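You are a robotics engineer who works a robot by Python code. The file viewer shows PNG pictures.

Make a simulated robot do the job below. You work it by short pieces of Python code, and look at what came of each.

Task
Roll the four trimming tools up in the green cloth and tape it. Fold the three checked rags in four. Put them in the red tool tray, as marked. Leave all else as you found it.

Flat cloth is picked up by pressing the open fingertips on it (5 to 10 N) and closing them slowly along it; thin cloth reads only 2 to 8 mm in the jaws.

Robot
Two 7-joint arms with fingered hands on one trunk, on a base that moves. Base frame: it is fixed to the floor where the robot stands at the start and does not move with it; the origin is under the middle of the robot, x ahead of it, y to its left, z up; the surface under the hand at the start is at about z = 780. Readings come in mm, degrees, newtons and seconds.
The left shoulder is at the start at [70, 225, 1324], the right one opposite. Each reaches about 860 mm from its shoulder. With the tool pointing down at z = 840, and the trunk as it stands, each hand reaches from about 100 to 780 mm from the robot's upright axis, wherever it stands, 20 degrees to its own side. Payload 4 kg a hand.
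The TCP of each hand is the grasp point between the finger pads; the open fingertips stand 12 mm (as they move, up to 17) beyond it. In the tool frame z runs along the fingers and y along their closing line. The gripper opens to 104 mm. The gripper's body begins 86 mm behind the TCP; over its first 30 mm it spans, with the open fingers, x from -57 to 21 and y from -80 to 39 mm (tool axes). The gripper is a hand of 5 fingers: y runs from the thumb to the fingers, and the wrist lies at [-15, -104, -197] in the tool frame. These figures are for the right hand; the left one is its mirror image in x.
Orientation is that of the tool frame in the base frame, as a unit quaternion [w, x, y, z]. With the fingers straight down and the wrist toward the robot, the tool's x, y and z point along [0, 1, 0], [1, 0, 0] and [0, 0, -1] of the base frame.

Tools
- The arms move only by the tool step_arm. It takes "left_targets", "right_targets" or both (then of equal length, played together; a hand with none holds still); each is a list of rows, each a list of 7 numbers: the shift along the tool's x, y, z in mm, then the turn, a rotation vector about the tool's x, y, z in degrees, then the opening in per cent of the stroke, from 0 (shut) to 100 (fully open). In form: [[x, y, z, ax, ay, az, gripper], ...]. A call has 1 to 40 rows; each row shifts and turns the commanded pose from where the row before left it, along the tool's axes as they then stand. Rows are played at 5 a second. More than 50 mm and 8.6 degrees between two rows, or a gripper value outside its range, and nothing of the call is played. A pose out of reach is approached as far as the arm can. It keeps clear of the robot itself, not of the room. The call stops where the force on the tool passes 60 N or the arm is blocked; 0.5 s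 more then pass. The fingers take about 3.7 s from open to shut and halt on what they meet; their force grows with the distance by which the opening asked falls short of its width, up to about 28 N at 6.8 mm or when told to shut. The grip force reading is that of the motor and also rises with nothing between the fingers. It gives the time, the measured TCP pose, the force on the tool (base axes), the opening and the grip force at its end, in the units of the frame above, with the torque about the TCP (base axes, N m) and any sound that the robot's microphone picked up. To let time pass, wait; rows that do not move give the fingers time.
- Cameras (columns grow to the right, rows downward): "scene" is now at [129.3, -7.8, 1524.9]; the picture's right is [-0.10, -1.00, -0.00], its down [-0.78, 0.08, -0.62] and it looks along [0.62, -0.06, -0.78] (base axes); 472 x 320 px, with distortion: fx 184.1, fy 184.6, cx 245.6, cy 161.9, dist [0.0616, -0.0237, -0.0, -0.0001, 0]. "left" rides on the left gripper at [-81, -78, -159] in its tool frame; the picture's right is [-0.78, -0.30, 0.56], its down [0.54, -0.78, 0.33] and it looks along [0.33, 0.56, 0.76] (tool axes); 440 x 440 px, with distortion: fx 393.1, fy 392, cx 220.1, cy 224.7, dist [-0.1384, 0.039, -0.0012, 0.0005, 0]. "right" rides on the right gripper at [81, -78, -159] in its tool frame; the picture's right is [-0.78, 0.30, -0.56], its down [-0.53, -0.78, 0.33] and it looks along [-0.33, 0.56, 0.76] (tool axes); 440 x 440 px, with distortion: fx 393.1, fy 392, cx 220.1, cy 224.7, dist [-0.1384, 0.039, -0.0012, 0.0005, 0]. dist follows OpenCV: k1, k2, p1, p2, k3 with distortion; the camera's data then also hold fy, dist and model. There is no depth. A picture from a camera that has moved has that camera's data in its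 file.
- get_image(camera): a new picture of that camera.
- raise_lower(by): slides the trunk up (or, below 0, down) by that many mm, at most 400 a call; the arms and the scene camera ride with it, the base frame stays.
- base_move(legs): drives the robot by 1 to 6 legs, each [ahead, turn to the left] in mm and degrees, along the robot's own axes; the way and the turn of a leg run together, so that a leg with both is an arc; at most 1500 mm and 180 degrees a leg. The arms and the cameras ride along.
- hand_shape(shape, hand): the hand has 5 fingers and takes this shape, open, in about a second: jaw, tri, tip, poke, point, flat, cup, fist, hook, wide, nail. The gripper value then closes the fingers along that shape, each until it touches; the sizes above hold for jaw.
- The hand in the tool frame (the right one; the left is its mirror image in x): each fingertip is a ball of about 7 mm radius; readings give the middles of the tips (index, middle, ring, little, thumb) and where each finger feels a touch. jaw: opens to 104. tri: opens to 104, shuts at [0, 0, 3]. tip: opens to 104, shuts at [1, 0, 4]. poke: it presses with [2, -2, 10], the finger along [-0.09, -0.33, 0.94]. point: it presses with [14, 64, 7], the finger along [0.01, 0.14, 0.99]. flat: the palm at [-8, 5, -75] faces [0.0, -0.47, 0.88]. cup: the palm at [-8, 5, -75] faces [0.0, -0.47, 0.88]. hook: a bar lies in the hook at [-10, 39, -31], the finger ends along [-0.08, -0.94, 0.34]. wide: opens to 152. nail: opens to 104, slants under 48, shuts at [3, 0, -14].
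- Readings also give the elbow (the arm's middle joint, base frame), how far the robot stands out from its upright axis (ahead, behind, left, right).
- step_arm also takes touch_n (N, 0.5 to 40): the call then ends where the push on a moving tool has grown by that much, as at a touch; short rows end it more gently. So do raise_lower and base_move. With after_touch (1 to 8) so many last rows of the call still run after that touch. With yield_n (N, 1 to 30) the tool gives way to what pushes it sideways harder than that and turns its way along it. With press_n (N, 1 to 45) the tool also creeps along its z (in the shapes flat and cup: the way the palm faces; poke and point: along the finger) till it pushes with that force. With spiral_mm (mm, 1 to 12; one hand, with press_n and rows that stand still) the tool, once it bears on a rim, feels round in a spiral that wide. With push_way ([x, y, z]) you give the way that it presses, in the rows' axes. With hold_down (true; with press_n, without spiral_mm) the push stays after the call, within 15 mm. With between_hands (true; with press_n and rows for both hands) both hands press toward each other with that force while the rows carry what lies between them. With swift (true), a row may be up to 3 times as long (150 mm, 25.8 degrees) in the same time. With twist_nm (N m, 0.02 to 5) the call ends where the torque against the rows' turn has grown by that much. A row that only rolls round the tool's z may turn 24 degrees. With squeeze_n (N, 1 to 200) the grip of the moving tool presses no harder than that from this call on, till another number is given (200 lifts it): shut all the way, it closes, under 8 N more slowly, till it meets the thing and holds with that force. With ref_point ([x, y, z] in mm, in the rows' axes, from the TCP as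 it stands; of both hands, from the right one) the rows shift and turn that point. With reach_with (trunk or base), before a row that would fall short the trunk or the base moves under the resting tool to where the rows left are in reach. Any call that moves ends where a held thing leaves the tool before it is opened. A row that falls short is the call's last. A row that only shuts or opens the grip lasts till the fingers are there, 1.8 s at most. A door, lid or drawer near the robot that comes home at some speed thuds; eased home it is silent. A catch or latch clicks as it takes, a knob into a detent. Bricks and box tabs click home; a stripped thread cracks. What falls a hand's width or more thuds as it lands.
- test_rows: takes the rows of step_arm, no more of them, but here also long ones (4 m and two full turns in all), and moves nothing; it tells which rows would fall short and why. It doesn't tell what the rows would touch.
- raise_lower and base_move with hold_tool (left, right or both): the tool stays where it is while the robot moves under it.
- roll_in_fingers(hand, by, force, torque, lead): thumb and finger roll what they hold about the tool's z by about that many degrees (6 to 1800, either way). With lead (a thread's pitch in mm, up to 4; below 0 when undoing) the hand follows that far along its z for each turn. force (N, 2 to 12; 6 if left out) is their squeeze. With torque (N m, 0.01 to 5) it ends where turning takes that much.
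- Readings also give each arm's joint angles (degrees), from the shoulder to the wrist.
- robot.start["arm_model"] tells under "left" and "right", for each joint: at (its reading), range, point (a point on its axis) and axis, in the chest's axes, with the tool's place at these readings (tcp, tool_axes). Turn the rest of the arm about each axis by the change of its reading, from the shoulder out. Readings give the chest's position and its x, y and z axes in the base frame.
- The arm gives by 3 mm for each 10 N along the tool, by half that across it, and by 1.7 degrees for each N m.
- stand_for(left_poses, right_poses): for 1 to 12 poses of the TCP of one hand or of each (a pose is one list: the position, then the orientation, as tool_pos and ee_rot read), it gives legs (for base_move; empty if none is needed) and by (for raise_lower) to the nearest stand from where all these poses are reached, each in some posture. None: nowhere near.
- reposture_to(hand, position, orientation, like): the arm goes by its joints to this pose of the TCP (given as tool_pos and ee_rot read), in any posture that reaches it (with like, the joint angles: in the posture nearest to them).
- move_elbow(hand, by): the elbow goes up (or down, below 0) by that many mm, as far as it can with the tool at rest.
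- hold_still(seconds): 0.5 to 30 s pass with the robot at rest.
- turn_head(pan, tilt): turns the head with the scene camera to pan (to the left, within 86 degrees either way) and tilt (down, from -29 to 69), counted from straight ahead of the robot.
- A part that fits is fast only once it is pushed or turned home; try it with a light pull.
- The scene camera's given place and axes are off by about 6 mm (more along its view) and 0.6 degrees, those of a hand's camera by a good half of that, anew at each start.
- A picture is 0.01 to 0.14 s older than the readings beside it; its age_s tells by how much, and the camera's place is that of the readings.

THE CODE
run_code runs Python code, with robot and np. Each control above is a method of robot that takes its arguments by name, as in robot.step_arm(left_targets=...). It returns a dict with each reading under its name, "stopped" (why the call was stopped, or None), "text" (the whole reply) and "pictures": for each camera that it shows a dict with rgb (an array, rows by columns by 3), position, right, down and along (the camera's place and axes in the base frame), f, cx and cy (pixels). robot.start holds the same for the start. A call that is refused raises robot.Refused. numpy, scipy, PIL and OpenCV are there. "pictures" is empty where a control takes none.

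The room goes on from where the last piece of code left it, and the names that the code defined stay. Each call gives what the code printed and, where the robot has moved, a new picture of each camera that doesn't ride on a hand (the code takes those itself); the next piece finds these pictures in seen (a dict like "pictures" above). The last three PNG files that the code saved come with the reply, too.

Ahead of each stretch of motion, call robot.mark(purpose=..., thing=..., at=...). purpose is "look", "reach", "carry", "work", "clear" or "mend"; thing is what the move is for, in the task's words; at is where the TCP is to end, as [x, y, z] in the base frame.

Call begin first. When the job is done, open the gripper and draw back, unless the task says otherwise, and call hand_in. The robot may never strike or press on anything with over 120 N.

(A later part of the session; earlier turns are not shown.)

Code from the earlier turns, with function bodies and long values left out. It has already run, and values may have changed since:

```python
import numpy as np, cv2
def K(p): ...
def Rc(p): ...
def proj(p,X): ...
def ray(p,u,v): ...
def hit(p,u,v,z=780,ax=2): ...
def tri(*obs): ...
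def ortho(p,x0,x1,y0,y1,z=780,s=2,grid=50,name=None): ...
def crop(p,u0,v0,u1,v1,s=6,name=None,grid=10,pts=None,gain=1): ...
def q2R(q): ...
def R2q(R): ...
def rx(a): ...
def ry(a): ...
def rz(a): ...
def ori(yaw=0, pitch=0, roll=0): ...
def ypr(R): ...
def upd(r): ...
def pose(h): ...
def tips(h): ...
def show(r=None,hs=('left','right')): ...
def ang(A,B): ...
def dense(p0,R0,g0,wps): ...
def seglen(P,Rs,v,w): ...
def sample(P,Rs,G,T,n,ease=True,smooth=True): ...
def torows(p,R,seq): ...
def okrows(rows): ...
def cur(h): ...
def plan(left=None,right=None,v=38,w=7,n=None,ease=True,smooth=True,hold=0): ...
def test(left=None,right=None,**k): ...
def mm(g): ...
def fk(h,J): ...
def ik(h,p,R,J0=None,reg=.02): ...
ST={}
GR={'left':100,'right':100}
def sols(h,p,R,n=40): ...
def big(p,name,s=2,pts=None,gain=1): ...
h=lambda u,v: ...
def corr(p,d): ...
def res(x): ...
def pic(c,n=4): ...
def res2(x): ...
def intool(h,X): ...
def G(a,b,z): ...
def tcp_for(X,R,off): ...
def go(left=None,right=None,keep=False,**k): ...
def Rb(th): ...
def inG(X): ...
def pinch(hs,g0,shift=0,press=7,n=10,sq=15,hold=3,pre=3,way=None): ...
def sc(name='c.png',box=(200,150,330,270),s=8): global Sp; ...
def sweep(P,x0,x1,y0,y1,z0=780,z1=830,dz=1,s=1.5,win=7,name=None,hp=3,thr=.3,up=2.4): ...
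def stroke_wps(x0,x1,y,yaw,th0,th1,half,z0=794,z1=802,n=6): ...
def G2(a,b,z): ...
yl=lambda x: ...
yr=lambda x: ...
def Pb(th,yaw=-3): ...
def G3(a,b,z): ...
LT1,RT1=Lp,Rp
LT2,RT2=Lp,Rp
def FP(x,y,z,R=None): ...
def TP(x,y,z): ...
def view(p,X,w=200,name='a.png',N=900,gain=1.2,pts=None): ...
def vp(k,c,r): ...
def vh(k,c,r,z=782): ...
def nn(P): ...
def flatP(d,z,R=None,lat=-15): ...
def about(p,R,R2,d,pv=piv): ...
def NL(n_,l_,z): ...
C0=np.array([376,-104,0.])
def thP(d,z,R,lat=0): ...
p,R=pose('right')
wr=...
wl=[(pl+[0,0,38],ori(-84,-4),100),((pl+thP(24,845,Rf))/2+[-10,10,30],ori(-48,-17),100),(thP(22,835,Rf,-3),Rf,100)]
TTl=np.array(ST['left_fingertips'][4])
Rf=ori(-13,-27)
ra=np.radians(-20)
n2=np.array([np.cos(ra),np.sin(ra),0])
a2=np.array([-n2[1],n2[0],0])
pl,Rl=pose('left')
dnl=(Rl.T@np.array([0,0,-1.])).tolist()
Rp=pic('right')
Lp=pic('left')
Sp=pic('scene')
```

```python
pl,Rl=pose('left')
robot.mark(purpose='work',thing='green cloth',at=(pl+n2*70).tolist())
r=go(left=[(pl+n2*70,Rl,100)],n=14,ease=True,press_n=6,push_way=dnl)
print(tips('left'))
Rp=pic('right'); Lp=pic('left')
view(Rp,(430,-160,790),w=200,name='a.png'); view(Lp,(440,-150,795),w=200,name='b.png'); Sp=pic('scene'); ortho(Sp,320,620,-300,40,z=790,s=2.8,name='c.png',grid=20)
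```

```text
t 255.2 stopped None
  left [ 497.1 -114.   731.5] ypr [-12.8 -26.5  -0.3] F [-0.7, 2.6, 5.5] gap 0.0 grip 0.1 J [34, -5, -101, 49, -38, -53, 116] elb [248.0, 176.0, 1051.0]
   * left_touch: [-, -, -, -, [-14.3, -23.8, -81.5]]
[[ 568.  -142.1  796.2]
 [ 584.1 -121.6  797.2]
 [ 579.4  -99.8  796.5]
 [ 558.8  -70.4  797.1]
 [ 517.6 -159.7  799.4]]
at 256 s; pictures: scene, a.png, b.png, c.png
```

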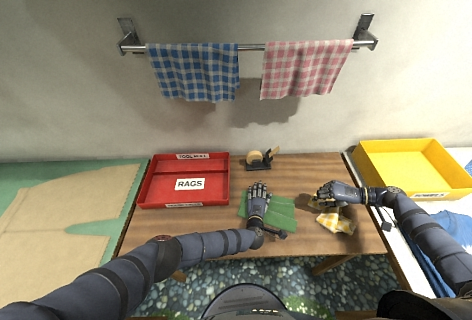

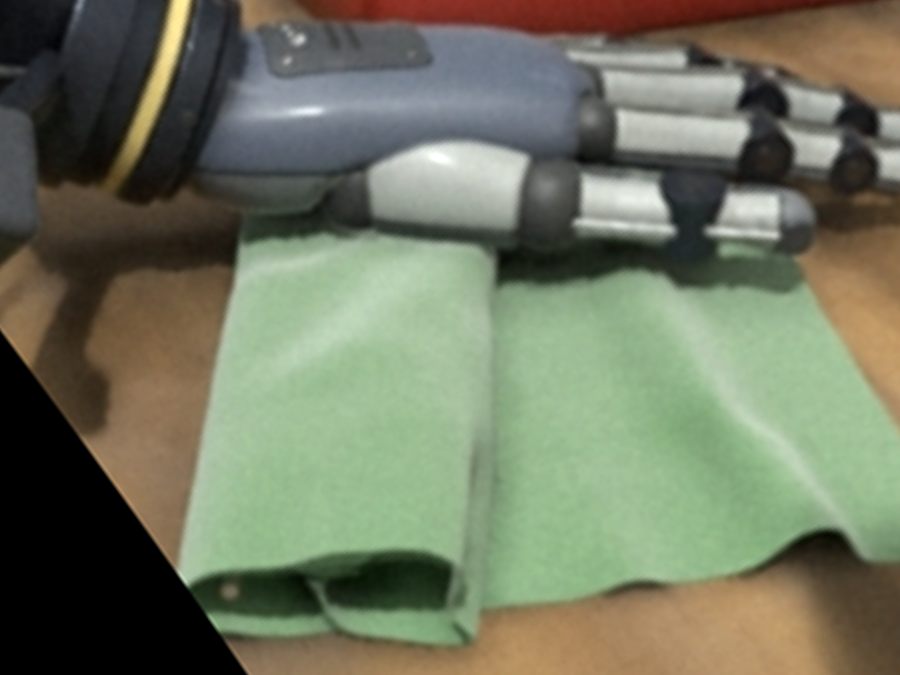

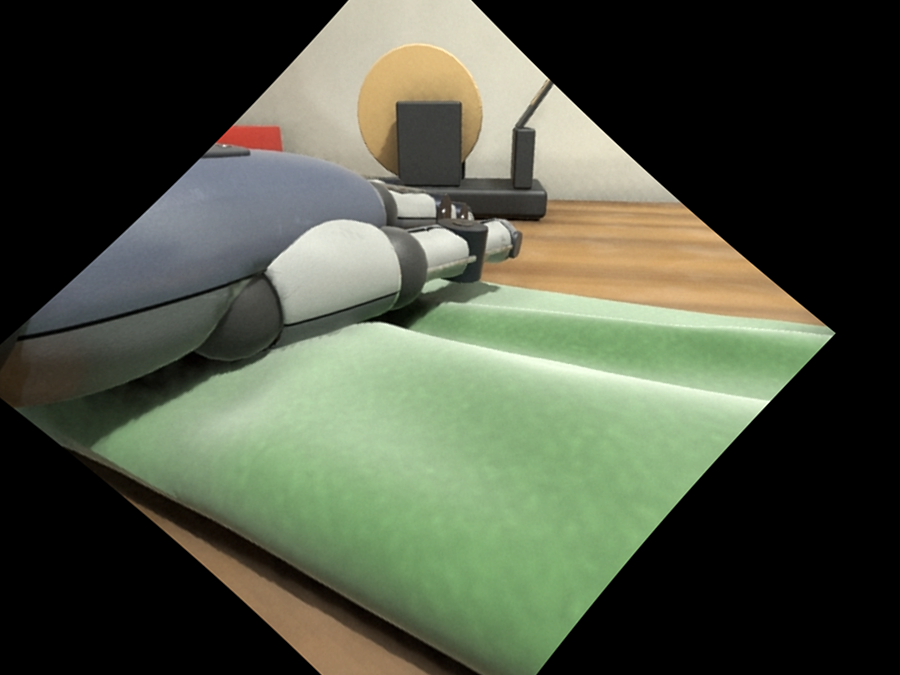

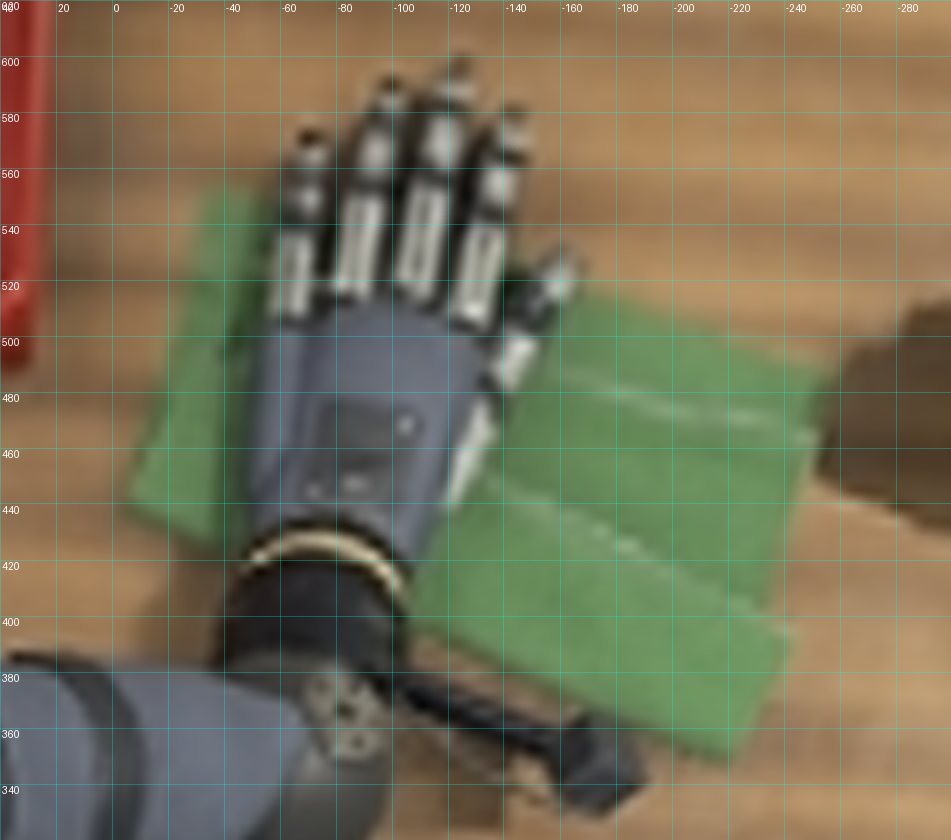

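```python
pl,Rl=pose('left'); X=pl+Rl@np.array([-14.3,-23.8,-81.5]); print('touch',X)
for nm,c,r_,z in[('nearR',182,585,788),('farR',470,625,786),('far',497,300,790),('near',238,270,790)]:
    print(nm,vh('a',c,r_,z))
C0=np.array([421,-124,0.]); Rf=ori(-13,-27)
wl=[(pl+[0,0,19],Rl,100),(thP(24,823,Rf,-9),Rf,100),(thP(20,811,Rf,-9),Rf,100)]
robot.mark(purpose='reach',thing='green cloth',at=thP(20,808,Rf,-9).tolist())
r=go(left=wl,v=22,hold=1); print(tips('left')[4])
pl,Rl=pose('left'); dnl=(Rl.T@np.array([0,0,-1.])).tolist()
ra=np.radians(-21); n2=np.array([np.cos(ra),np.sin(ra),0]); a2=np.array([-n2[1],n2[0],0])
print('end tips',tips('left')+n2*112)
Rp=pic('right'); view(Rp,(430,-160,790),w=200,name='a.png')
```

```text
touch [ 437.7 -114.7  793.9]
nearR [ 350.9 -216.5  788. ]
farR [ 392.7 -245.9  786. ]
far [ 447.5 -149.1  790. ]
near [ 398.3 -108.4  790. ]
t 257.4 stopped None
  left [418.3 -93.3 742. ] ypr [-12.9 -27.3  -0.1] F [-1.8, 0.6, 1.8] gap 0.0 grip 0.2 J [27, 4, -100, 68, -44, -64, 110] elb [216.0, 228.0, 1028.0]
[ 437.9 -139.   810.2]
end tips [[ 592.8 -161.6  807.7]
 [ 608.9 -141.1  808.8]
 [ 604.3 -119.3  808.1]
 [ 583.7  -90.   808.5]
 [ 542.4 -179.2  810.2]]
at 257 s; pictures: scene, a.png
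```

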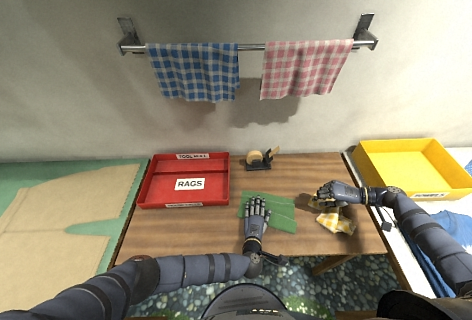

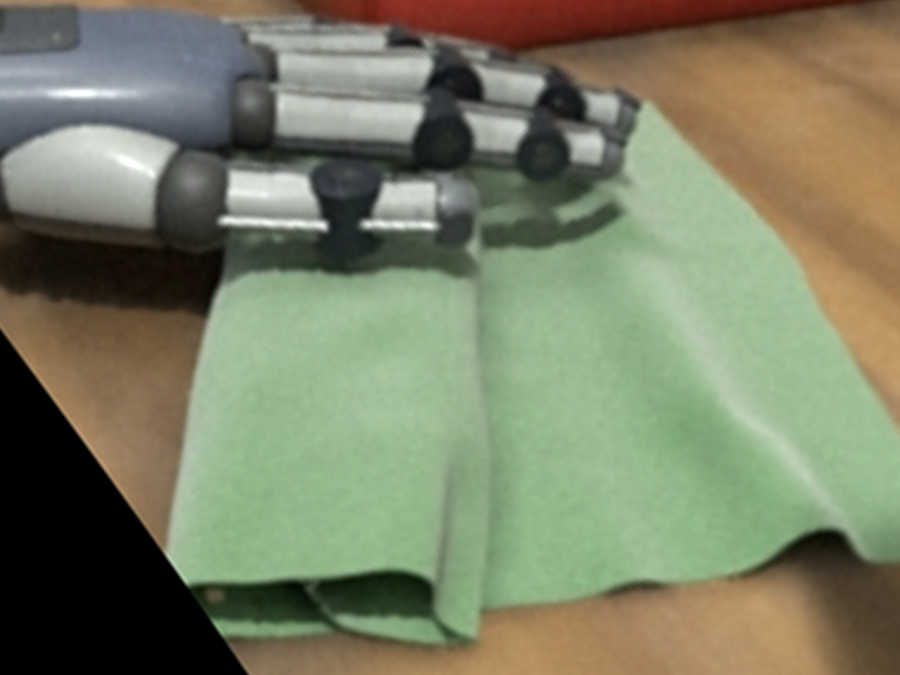

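```python
robot.mark(purpose='work',thing='green cloth',at=(pl+n2*130).tolist())
r=go(left=[(pl+[0,0,-4],Rl,100),(pl+n2*3+[0,0,-5],Rl,100),(pl+n2*130+[0,0,-5],Rl,100)],n=25,ease=True,press_n=6,push_way=dnl)
print(tips('left'))
Rp=pic('right'); Lp=pic('left')
view(Rp,(460,-190,790),w=200,name='a.png'); view(Lp,(490,-170,795),w=200,name='b.png'); Sp=pic('scene'); ortho(Sp,380,680,-320,20,z=790,s=2.8,name='c.png',grid=20)
```

```text
t 262.4 stopped None
  left [ 519.5 -133.2  734.9] ypr [-13.  -27.3  -0.1] F [-1.2, 0.9, 4.6] gap 0.0 grip 0.1 J [36, -11, -105, 39, -35, -50, 119] elb [255.0, 142.0, 1064.0]
   * left hand out of reach, approached as far as the arm can: row 21 (row 21: the arm would meet the robot's body; short by 4.0 mm and 0.0 degrees)
[[ 589.4 -161.5  800.5]
 [ 605.6 -141.   801.7]
 [ 600.9 -119.2  801. ]
 [ 580.4  -89.8  801.4]
 [ 539.6 -177.4  802.8]]
at 263 s; pictures: scene, a.png, b.png, c.png
```

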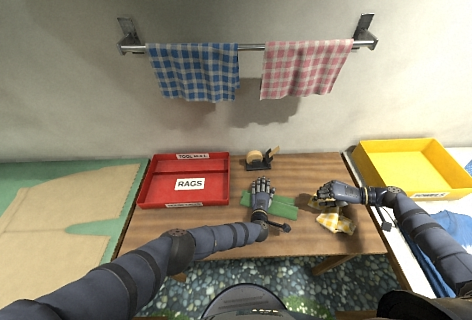

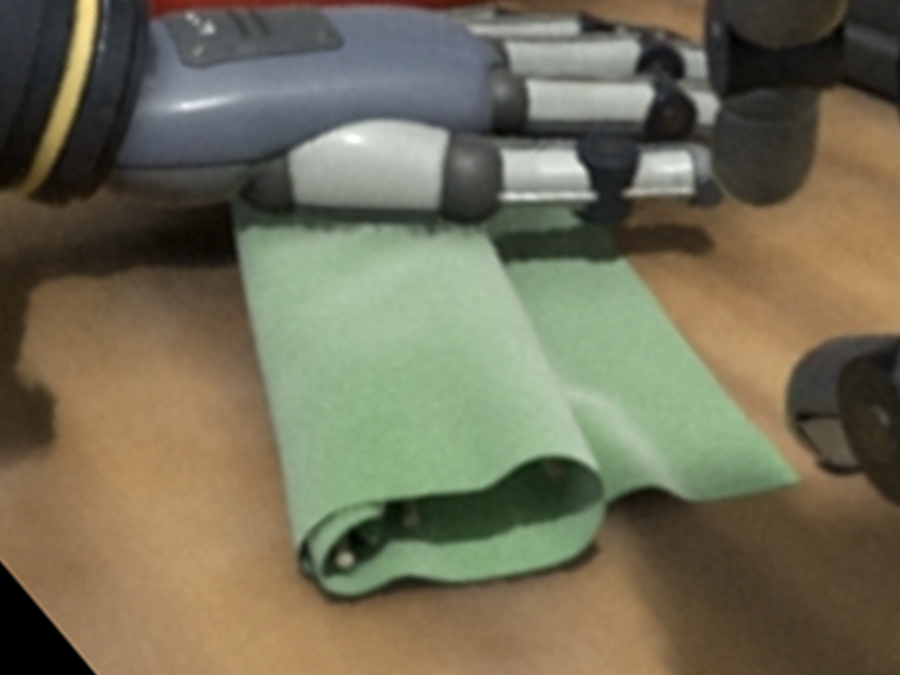

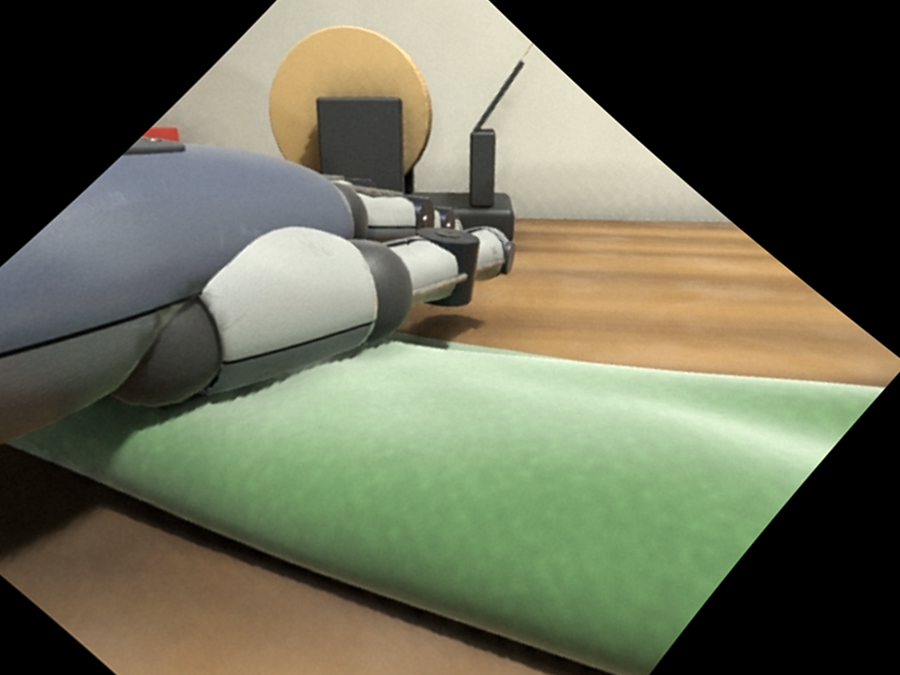

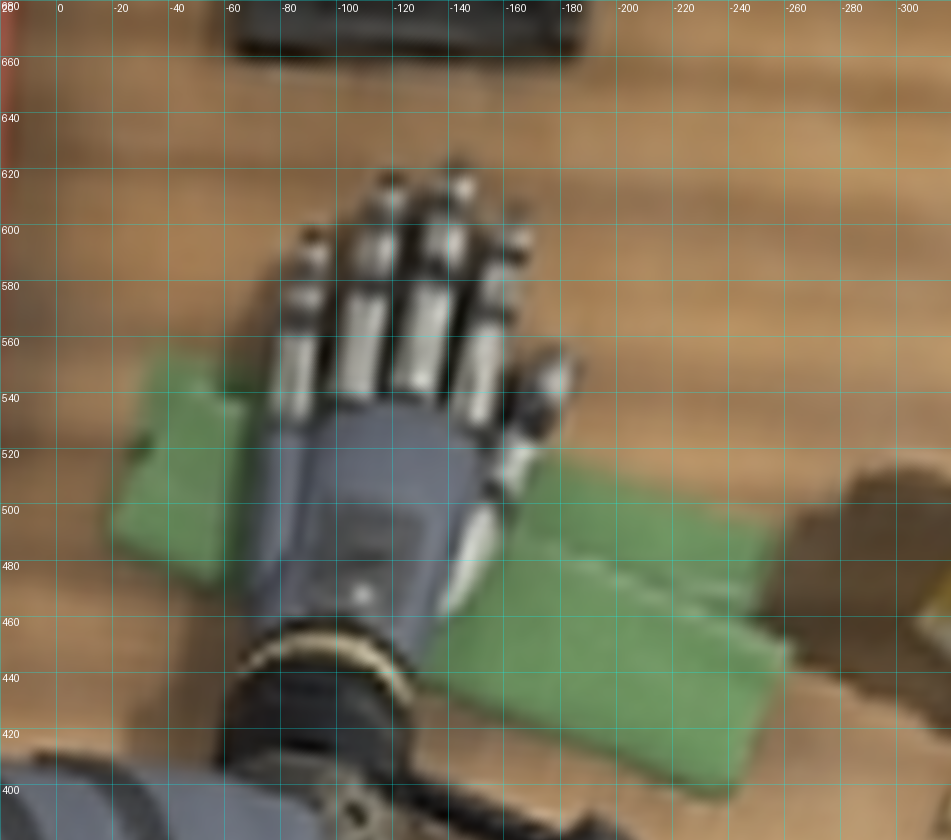

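```python
view(Rp,(420,-245,790),w=90,name='b.png',gain=1.6)
for nm,c,r_,zs in[('tip1',345,560,(786,790,794)),('tip2',410,517,(788,792,796)),('tip3',553,470,(790,795,800)),('mouth near',300,550,(790,)),('mouth bottom',345,595,(782,)),('mouth bottom',480,580,(783,)),('mouth far',603,490,(792,)),('mouth top',440,495,(795,)),('top far',550,457,(802,)),('tail corner',798,482,(782,)),('tail edge',620,250,(782,)),('near',238,240,(790,)),('far',492,245,(792,))]:
    print(nm,[vh('a',c,r_,z).tolist() for z in zs])
```

```text
tip1 [[403.5, -240.7, 786.0], [401.1, -245.1, 790.0], [398.7, -249.5, 794.0]]
tip2 [[418.8, -238.6, 788.0], [416.0, -243.1, 792.0], [413.3, -247.6, 796.0]]
tip3 [[448.5, -243.5, 790.0], [444.1, -249.1, 795.0], [439.7, -254.6, 800.0]]
mouth near [[395.8, -238.2, 790.0]]
mouth bottom [[400.9, -245.0, 782.0]]
mouth bottom [[422.8, -255.9, 783.0]]
mouth far [[450.6, -256.1, 792.0]]
mouth top [[422.1, -243.9, 795.0]]
top far [[439.9, -253.3, 802.0]]
tail corner [[493.8, -265.0, 782.0]]
tail edge [[528.9, -165.9, 782.0]]
near [[442.6, -120.8, 790.0]]
far [[491.5, -161.4, 792.0]]
at 263 s; pictures: b.png
```

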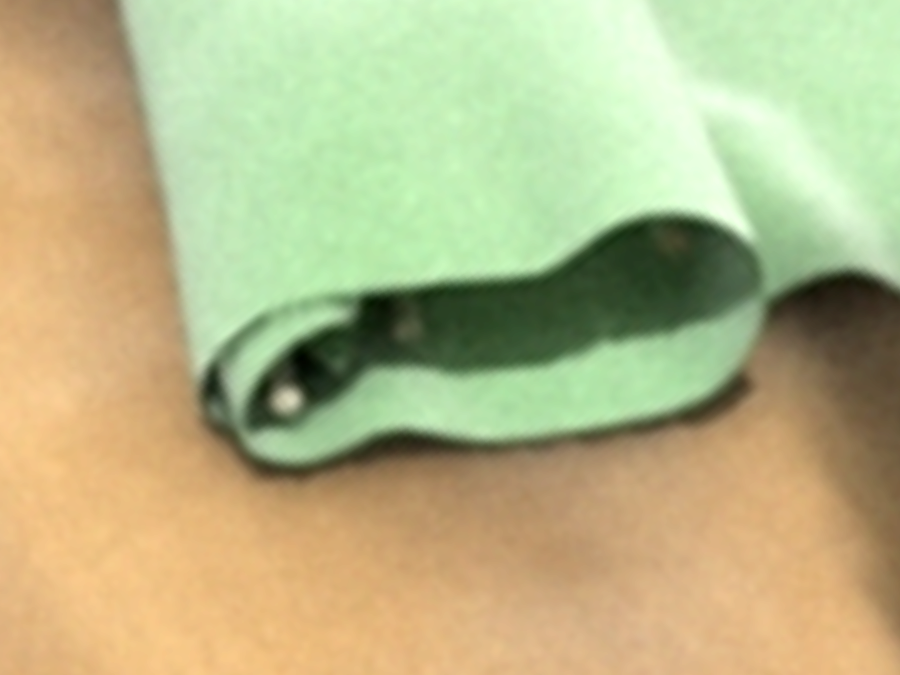

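```python
TTr=TTl*np.array([-1,1,1])
ra=np.radians(-14); n2=np.array([np.cos(ra),np.sin(ra),0]); a2=np.array([-n2[1],n2[0],0])
def thR(X,z,R): 
    X=np.array([X[0],X[1],z],float); return X-R@TTr
Rf=ori(-19,-27)
S3=np.array([472,-181,0.])
pl,Rl=pose('left'); p,R=pose('right')
wl=[(pl+[0,4,36],ori(-18,-26),100),((545,-30,830),ori(-55,-24),100),((585,70,880),ori(-95,-22),100)]
wr=[((432,-300,865),ori(45,-32),100),((445,-255,820),ori(5,-28),100),(thR(S3,832,Rf),Rf,100)]
test(left=wl); test(right=wr+[(thR(S3,804,Rf),Rf,100),(thR(S3+n2*130,804,Rf),Rf,100)])
for d in(0,130,260):
    print(d,thR(S3+n2*d,804,Rf).round(),ik('right',thR(S3+n2*d,804,Rf),Rf,[10,5,-60,70,-20,-60,80]))
```

```text
14 rows: every row is in reach
left fingertips at the last pose, as now bent (base frame): [[565.0, -8.0, 937.0], [587.0, -21.0, 937.0], [609.0, -13.0, 938.0], [634.0, 10.0, 941.0], [543.0, 38.0, 944.0]]
19 rows: every row is in reach
right fingertips at the last pose, as now bent (base frame): [[575.0, -247.0, 741.0], [533.0, -241.0, 777.0], [521.0, -255.0, 784.0], [514.0, -264.0, 789.0], [544.0, -236.0, 726.0]]
0 [ 432. -210.  736.] (array([  2.3,  29.3, -59.3,  84.8, -54.6, -63.1, 110.4]), np.float64(0.012489902401862837))
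130 [ 559. -241.  736.] (array([ 16.5,  24.4, -55.6,  66.8, -48. , -49.6, 108.1]), np.float64(0.014279713285694145))
260 [ 685. -273.  736.] (array([ 39.5,  10.6, -68.7,  23. , -49.3, -31.5, 127.4]), np.float64(0.0679411881842941))
at 263 s; pictures: scene
```

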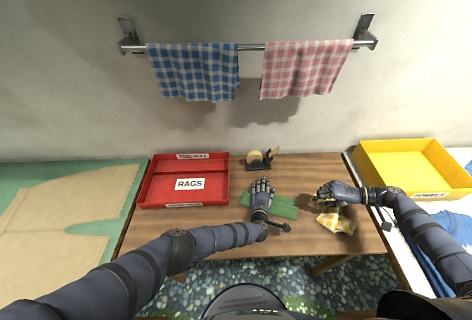

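```python
robot.mark(purpose='reach',thing='green cloth',at=thR(S3,808,Rf).tolist())
r=upd(robot.hand_shape(shape='flat',hand='right')); GR['right']=100
r=go(left=wl,right=wr,hold=1)
print(tips('right'),ST['right_fingertips'])
Rp=pic('right'); Lp=pic('left')
view(Rp,(470,-160,795),w=260,name='a.png'); view(Lp,(500,-90,790),w=200,name='b.png'); Sp=pic('scene'); ortho(Sp,380,680,-320,20,z=790,s=2.8,name='c.png',grid=20)
```

```text
t 267.7 stopped None
  left [584.1  69.9 880.4] ypr [-95.2 -21.9   0.4] F [-0.2, 0.6, -0.4] gap 0.0 grip 0.1 J [58, 19, -81, 36, -42, 66, 74] elb [343.0, 312.0, 1160.0]
  right [ 433.  -209.5  764.8] ypr [-19.6 -26.7   0.4] F [-0.2, -1.9, 0.6] gap 96.0 grip 0.0 J [-10, 23, -40, 92, 120, 54, -83] elb [34.0, -342.0, 1018.0]
[[ 506.8 -223.3  830.5]
 [ 510.3 -248.7  830.2]
 [ 494.1 -265.4  830.1]
 [ 463.  -278.8  830.4]
 [ 475.1 -180.4  832.9]] [[11.9, 95.8, -25.3], [-10.9, 106.2, -19.8], [-32.0, 97.5, -24.3], [-55.0, 75.5, -35.8], [41.8, 57.3, -47.1]]
at 268 s; pictures: scene, a.png, b.png, c.png
```

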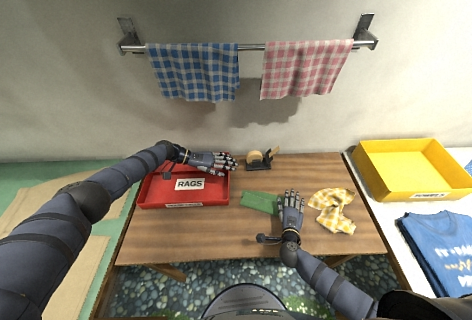

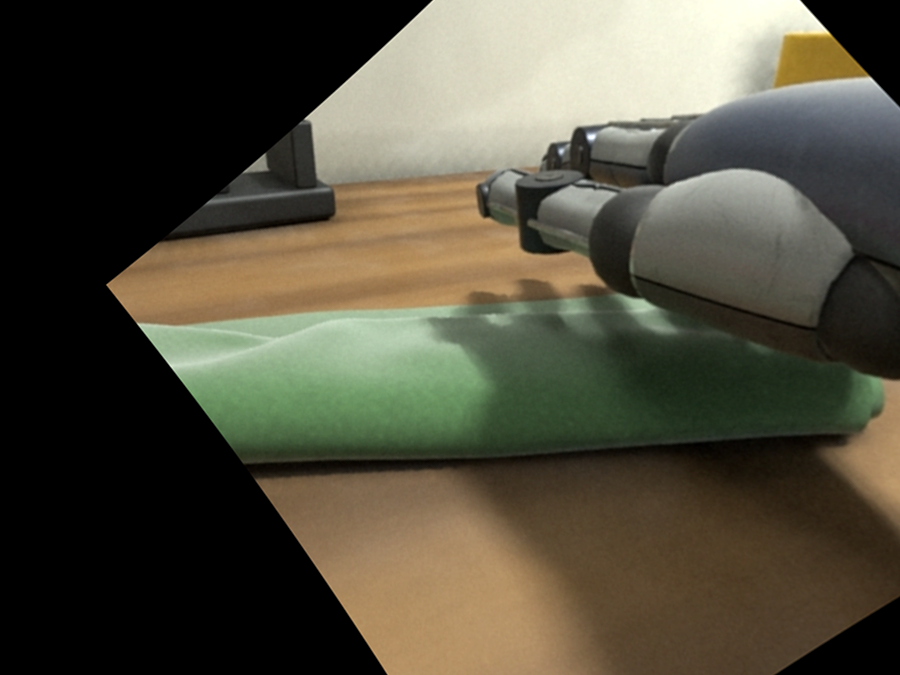

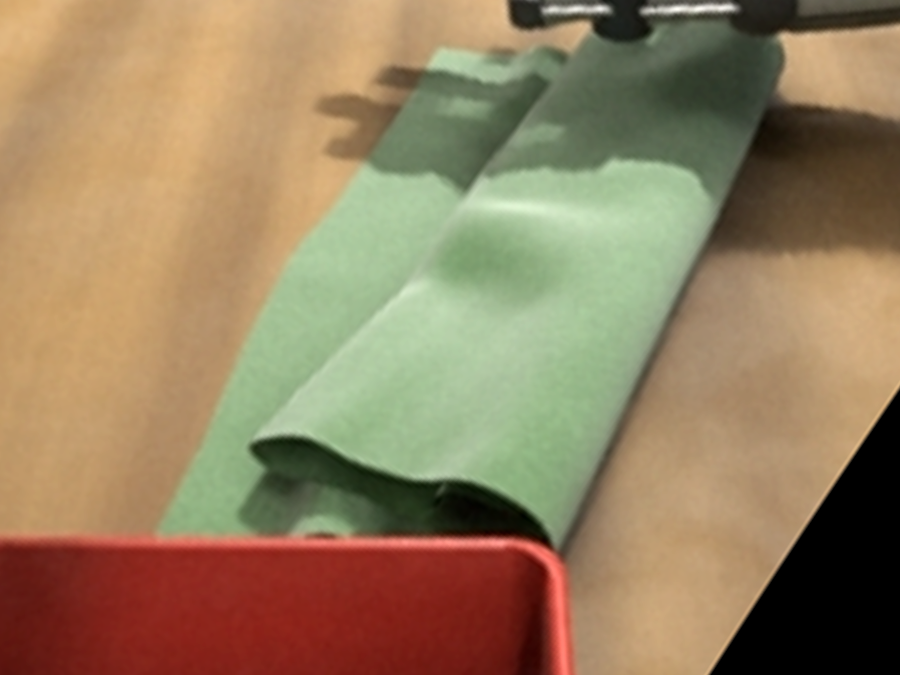

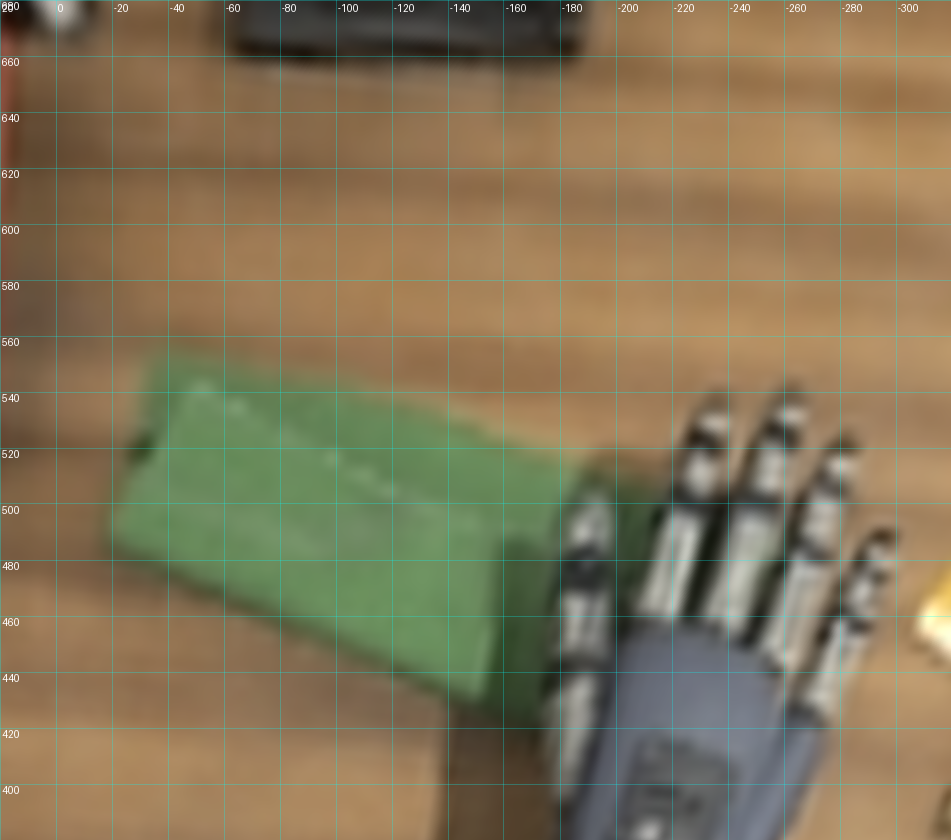

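```python
TTr=np.array(ST['right_fingertips'][4])
test(right=[(thR(S3,806,Rf),Rf,100),(thR(S3+n2*130,804,Rf),Rf,100)])
r=go(right=[(thR(S3,809,Rf),Rf,100)],n=3,hold=1,quiet=True)
p,R=pose('right'); dn=(R.T@np.array([0,0,-1.])).tolist()
robot.mark(purpose='work',thing='green cloth',at=(p+n2*126).tolist())
r=go(right=[(p+[0,0,-3],R,100),(p+n2*3+[0,0,-4],R,100),(p+n2*126+[0,0,-4],R,100)],n=25,ease=True,press_n=6,push_way=dn)
print(tips('right'))
Rp=pic('right'); Lp=pic('left')
view(Rp,(530,-170,795),w=240,name='a.png'); view(Lp,(540,-110,790),w=200,name='b.png'); Sp=pic('scene'); ortho(Sp,400,700,-340,0,z=790,s=2.8,name='c.png',grid=20)
```

```text
6 rows: every row is in reach
right fingertips at the last pose, as now bent (base frame): [[631.0, -256.0, 802.0], [634.0, -282.0, 802.0], [618.0, -298.0, 802.0], [587.0, -312.0, 802.0], [598.0, -214.0, 804.0]]
t 274.1 stopped None
  right [ 552.6 -240.9  735.5] ypr [-19.  -26.6   0.3] F [-2.2, -1.2, 4.0] gap 96.0 grip 0.1 J [8, 18, -37, 68, 124, 41, -81] elb [130.0, -316.0, 1013.0]
[[ 626.7 -253.9  801.1]
 [ 630.4 -279.3  800.8]
 [ 614.3 -296.1  800.8]
 [ 583.4 -309.9  801.1]
 [ 593.9 -217.3  802.9]]
at 274 s; pictures: scene, a.png, b.png, c.png
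```

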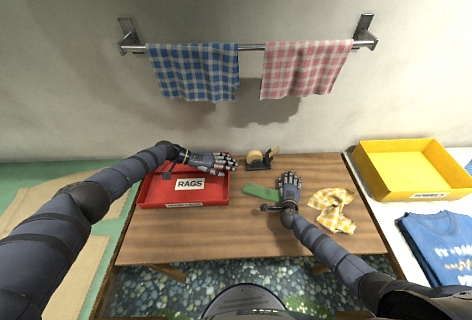

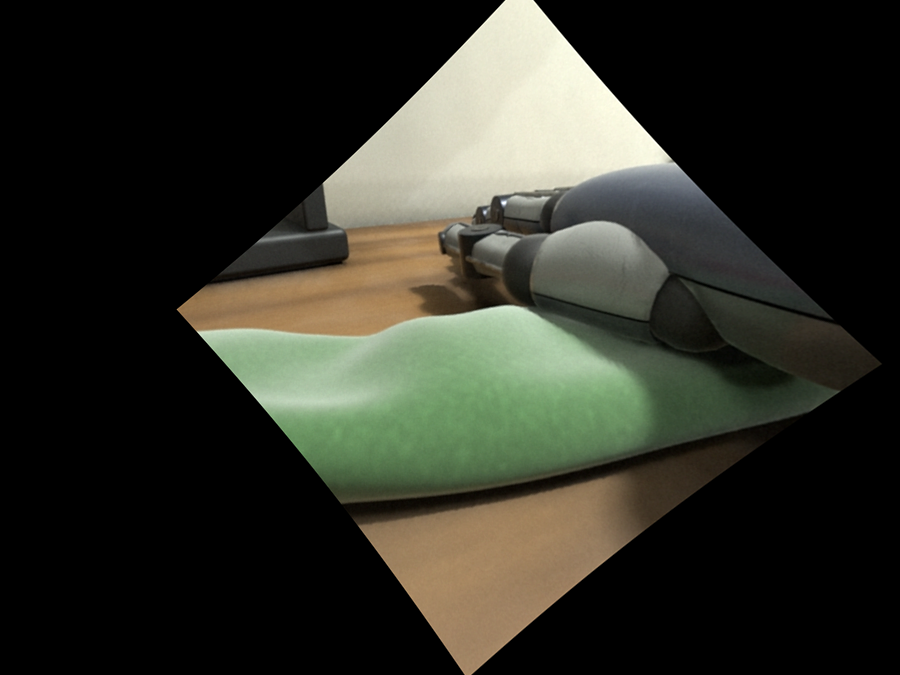

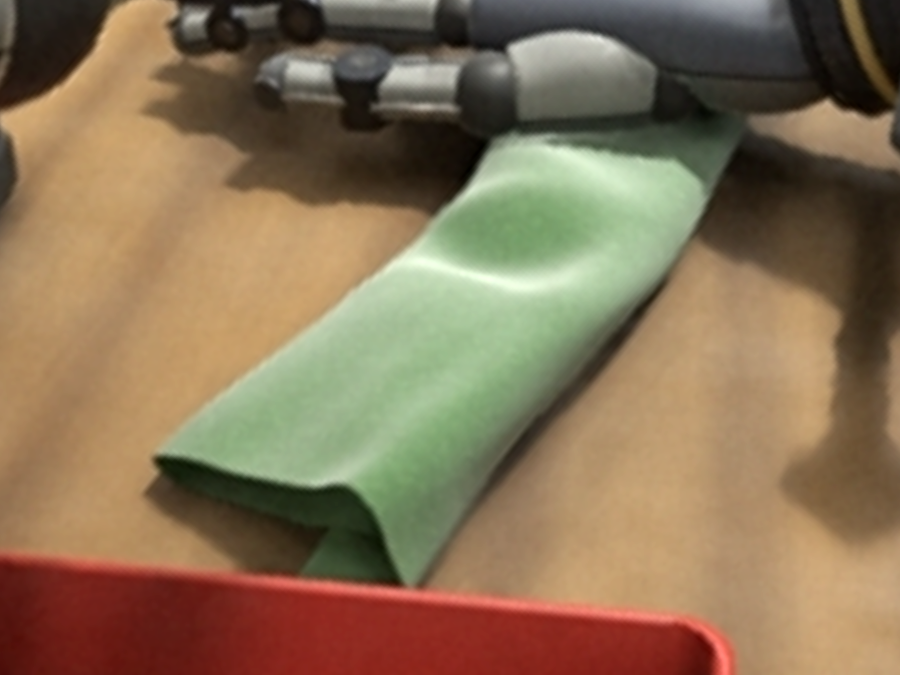

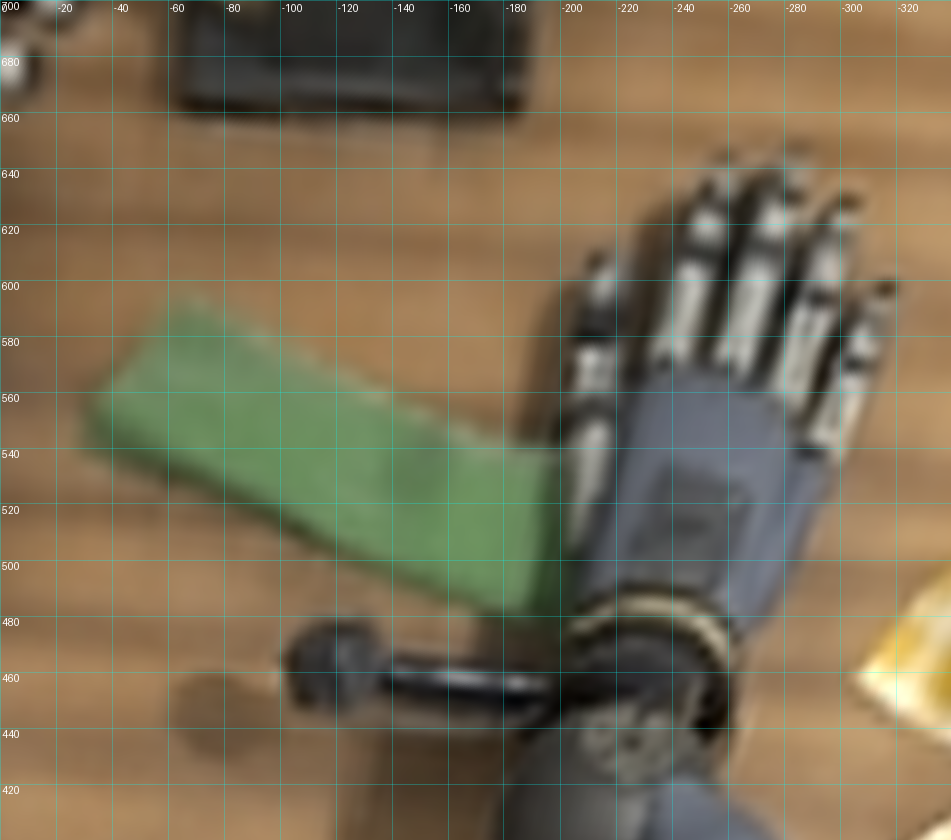

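```python
p,R=pose('right')
S4=np.array([517,-197,0.])
wr=[(p+[0,0,20],R,100),(thR(S4+n2*4,822,Rf),Rf,100),(thR(S4,812,Rf),Rf,100)]
test(right=wr+[(thR(S4+n2*145,806,Rf),Rf,100)])
robot.mark(purpose='reach',thing='green cloth',at=thR(S4,809,Rf).tolist())
r=go(right=wr,v=24,hold=1); print(tips('right')[4])
p,R=pose('right'); dn=(R.T@np.array([0,0,-1.])).tolist()
robot.mark(purpose='work',thing='green cloth',at=(p+n2*135).tolist())
r=go(right=[(p+[0,0,-3],R,100),(p+n2*3+[0,0,-4],R,100),(p+n2*120+[0,0,-4],R,100)],n=24,ease=True,press_n=6,push_way=dn)
print(tips('right'))
Rp=pic('right'); Lp=pic('left')
view(Rp,(570,-180,795),w=220,name='a.png'); view(Lp,(580,-140,790),w=200,name='b.png'); Sp=pic('scene'); ortho(Sp,440,740,-350,-10,z=790,s=2.8,name='c.png',grid=20)
```

```text
9 rows: every row is in reach
right fingertips at the last pose, as now bent (base frame): [[690.0, -275.0, 802.0], [693.0, -300.0, 802.0], [677.0, -317.0, 802.0], [646.0, -331.0, 803.0], [656.0, -235.0, 804.0]]
t 276.1 stopped None
  right [ 475.3 -226.7  740.7] ypr [-18.7 -27.2  -0.4] F [-0.4, -1.6, -0.7] gap 96.0 grip 0.1 J [-4, 21, -38, 81, 119, 48, -81] elb [66.0, -330.0, 1012.0]
[ 516.2 -196.6  808.9]
t 281.3 stopped None
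  right [ 592.1 -255.8  736.2] ypr [-18.7 -27.1  -0.1] F [-2.8, -1.0, 3.7] gap 96.0 grip 0.1 J [14, 16, -36, 59, 122, 37, -80] elb [162.0, -306.0, 1018.0]
[[ 665.8 -268.2  802.4]
 [ 669.6 -293.6  802.3]
 [ 653.5 -310.4  802.3]
 [ 622.6 -324.2  802.6]
 [ 632.5 -226.6  803.3]]
at 282 s; pictures: scene, a.png, b.png, c.png
```

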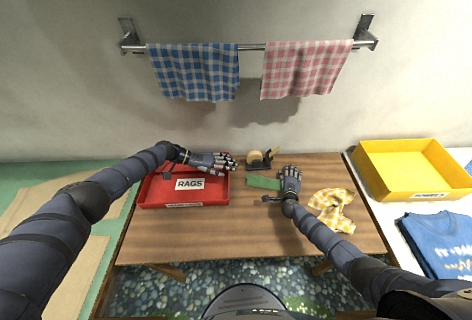

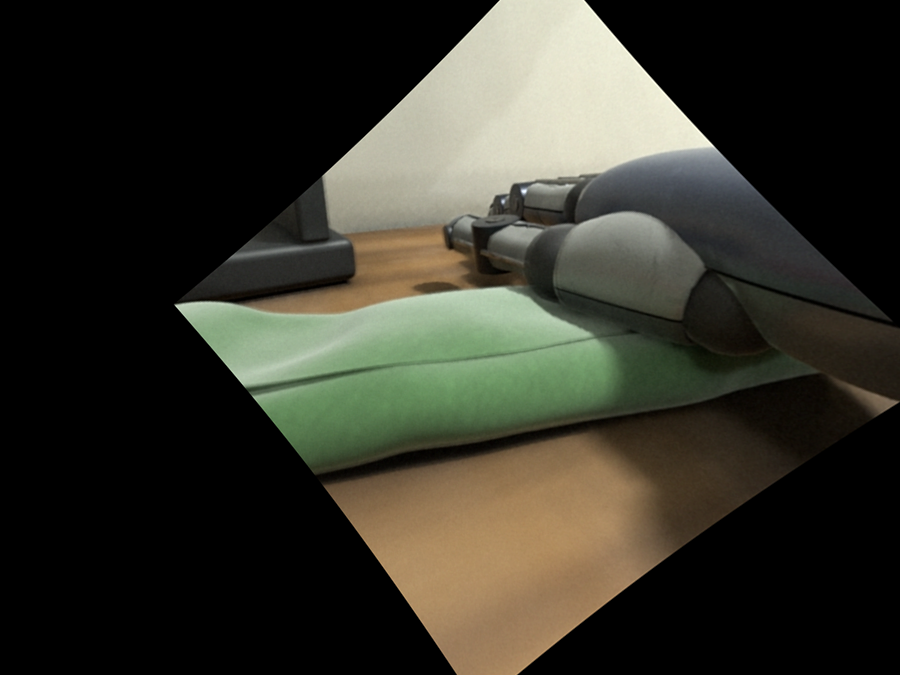

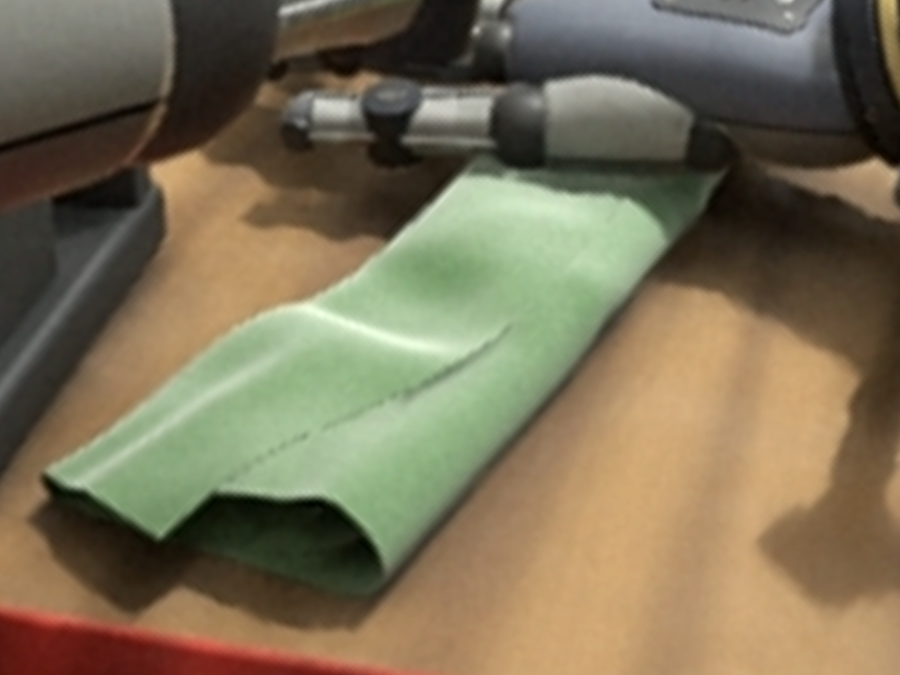

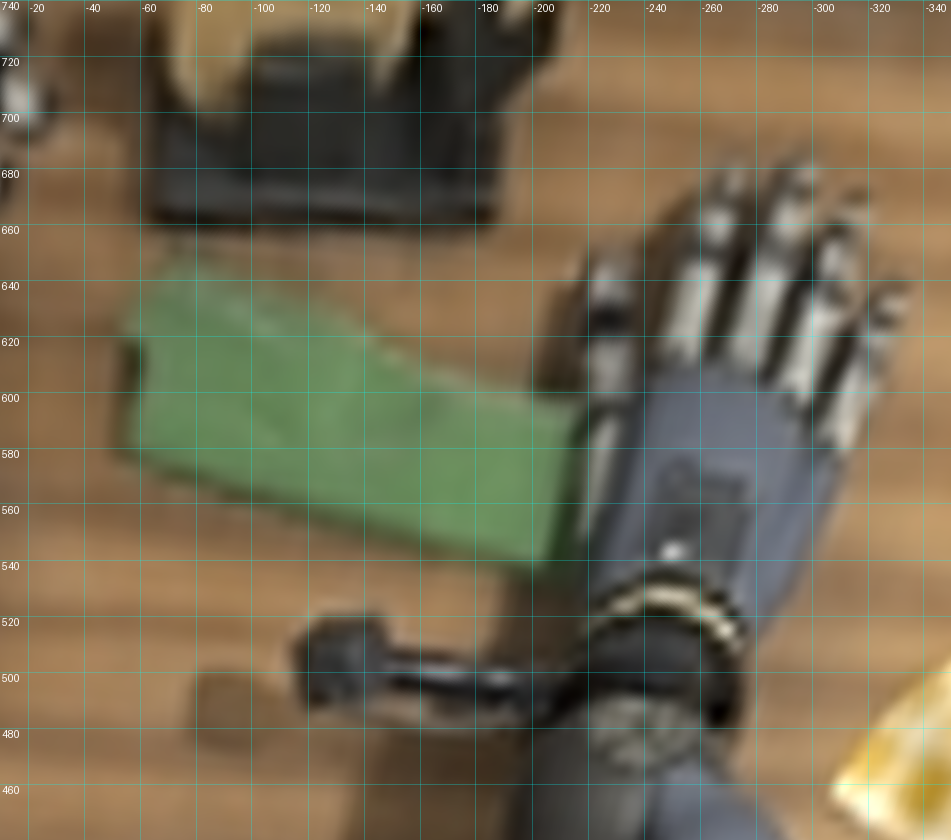

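```python
for nm,c,r_ in[('seam',250,388),('seam',330,376),('seam',420,363),('seam',520,350),('seam',630,333)]:
    print(nm,[vh('a',c,r_,z).tolist() for z in(796,799,802)])
for c,r_ in[(330,468),(450,442),(600,420),(750,392)]: print('nearfoot',vh('a',c,r_,783))
for nm,c,r_ in[('seamL',160,540),('seamL',310,435),('seamL',410,392),('seamL',510,325),('seamL',590,262)]:
    print(nm,[vh('b',c,r_,z).tolist() for z in(792,796,800)])
for c,r_ in[(45,478),(200,375),(330,292),(400,238),(465,170)]: print('far',vh('b',c,r_,793))
for c,r_ in[(385,580),(520,425),(620,305),(715,190)]: print('near',vh('b',c,r_,788))
view(Lp,(575,-180,795),w=110,name='c.png',gain=1.3)
```

```text
seam [[568.1, -134.4, 796.0], [562.6, -134.2, 799.0], [557.2, -134.0, 802.0]]
seam [[564.7, -148.9, 796.0], [559.5, -147.7, 799.0], [554.3, -146.5, 802.0]]
seam [[560.3, -167.0, 796.0], [555.4, -164.6, 799.0], [550.5, -162.2, 802.0]]
seam [[554.2, -189.1, 796.0], [549.7, -185.2, 799.0], [545.3, -181.3, 802.0]]
seam [[547.7, -217.9, 796.0], [543.7, -212.1, 799.0], [539.6, -206.3, 802.0]]
nearfoot [ 553.6 -144.1  783. ]
nearfoot [ 548.6 -167.4  783. ]
nearfoot [ 538.2 -199.7  783. ]
nearfoot [ 527.5 -240.   783. ]
seamL [[618.4, -53.2, 792.0], [616.4, -48.0, 796.0], [614.3, -42.9, 800.0]]
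seamL [[599.8, -92.8, 792.0], [598.2, -86.9, 796.0], [596.5, -81.0, 800.0]]
seamL [[583.3, -112.6, 792.0], [582.0, -106.3, 796.0], [580.6, -100.0, 800.0]]
seamL [[567.1, -144.3, 792.0], [566.1, -137.4, 796.0], [565.1, -130.5, 800.0]]
seamL [[553.2, -177.4, 792.0], [552.5, -169.8, 796.0], [551.7, -162.3, 800.0]]
far [646.1 -67.1 793. ]
far [ 628.  -109.5  793. ]
far [ 609.7 -150.   793. ]
far [ 599.5 -179.3  793. ]
far [ 591.  -220.1  793. ]
near [575.9 -54.1 788. ]
near [ 559.6 -110.4  788. ]
near [ 544.6 -165.1  788. ]
near [ 526.9 -230.6  788. ]
at 282 s; pictures: c.png
```

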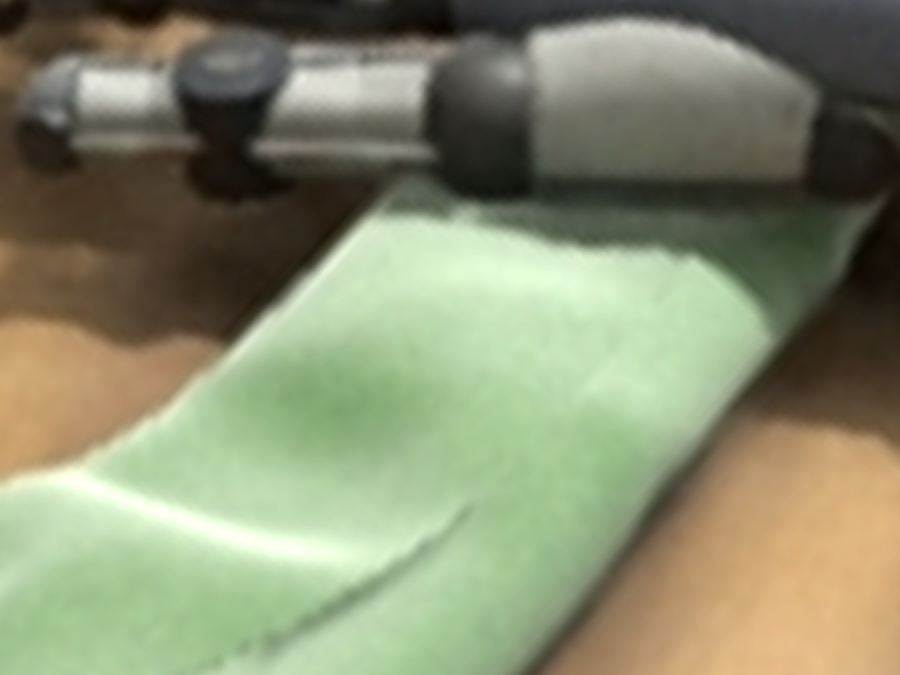

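```python
view(LT1,(702,-195,868),w=120,name='a.png'); view(RT1,(702,-195,868),w=120,name='b.png'); view(LT2,(702,-195,868),w=120,name='c.png')
```

```text
at 282 s; pictures: a.png, b.png, c.png
```

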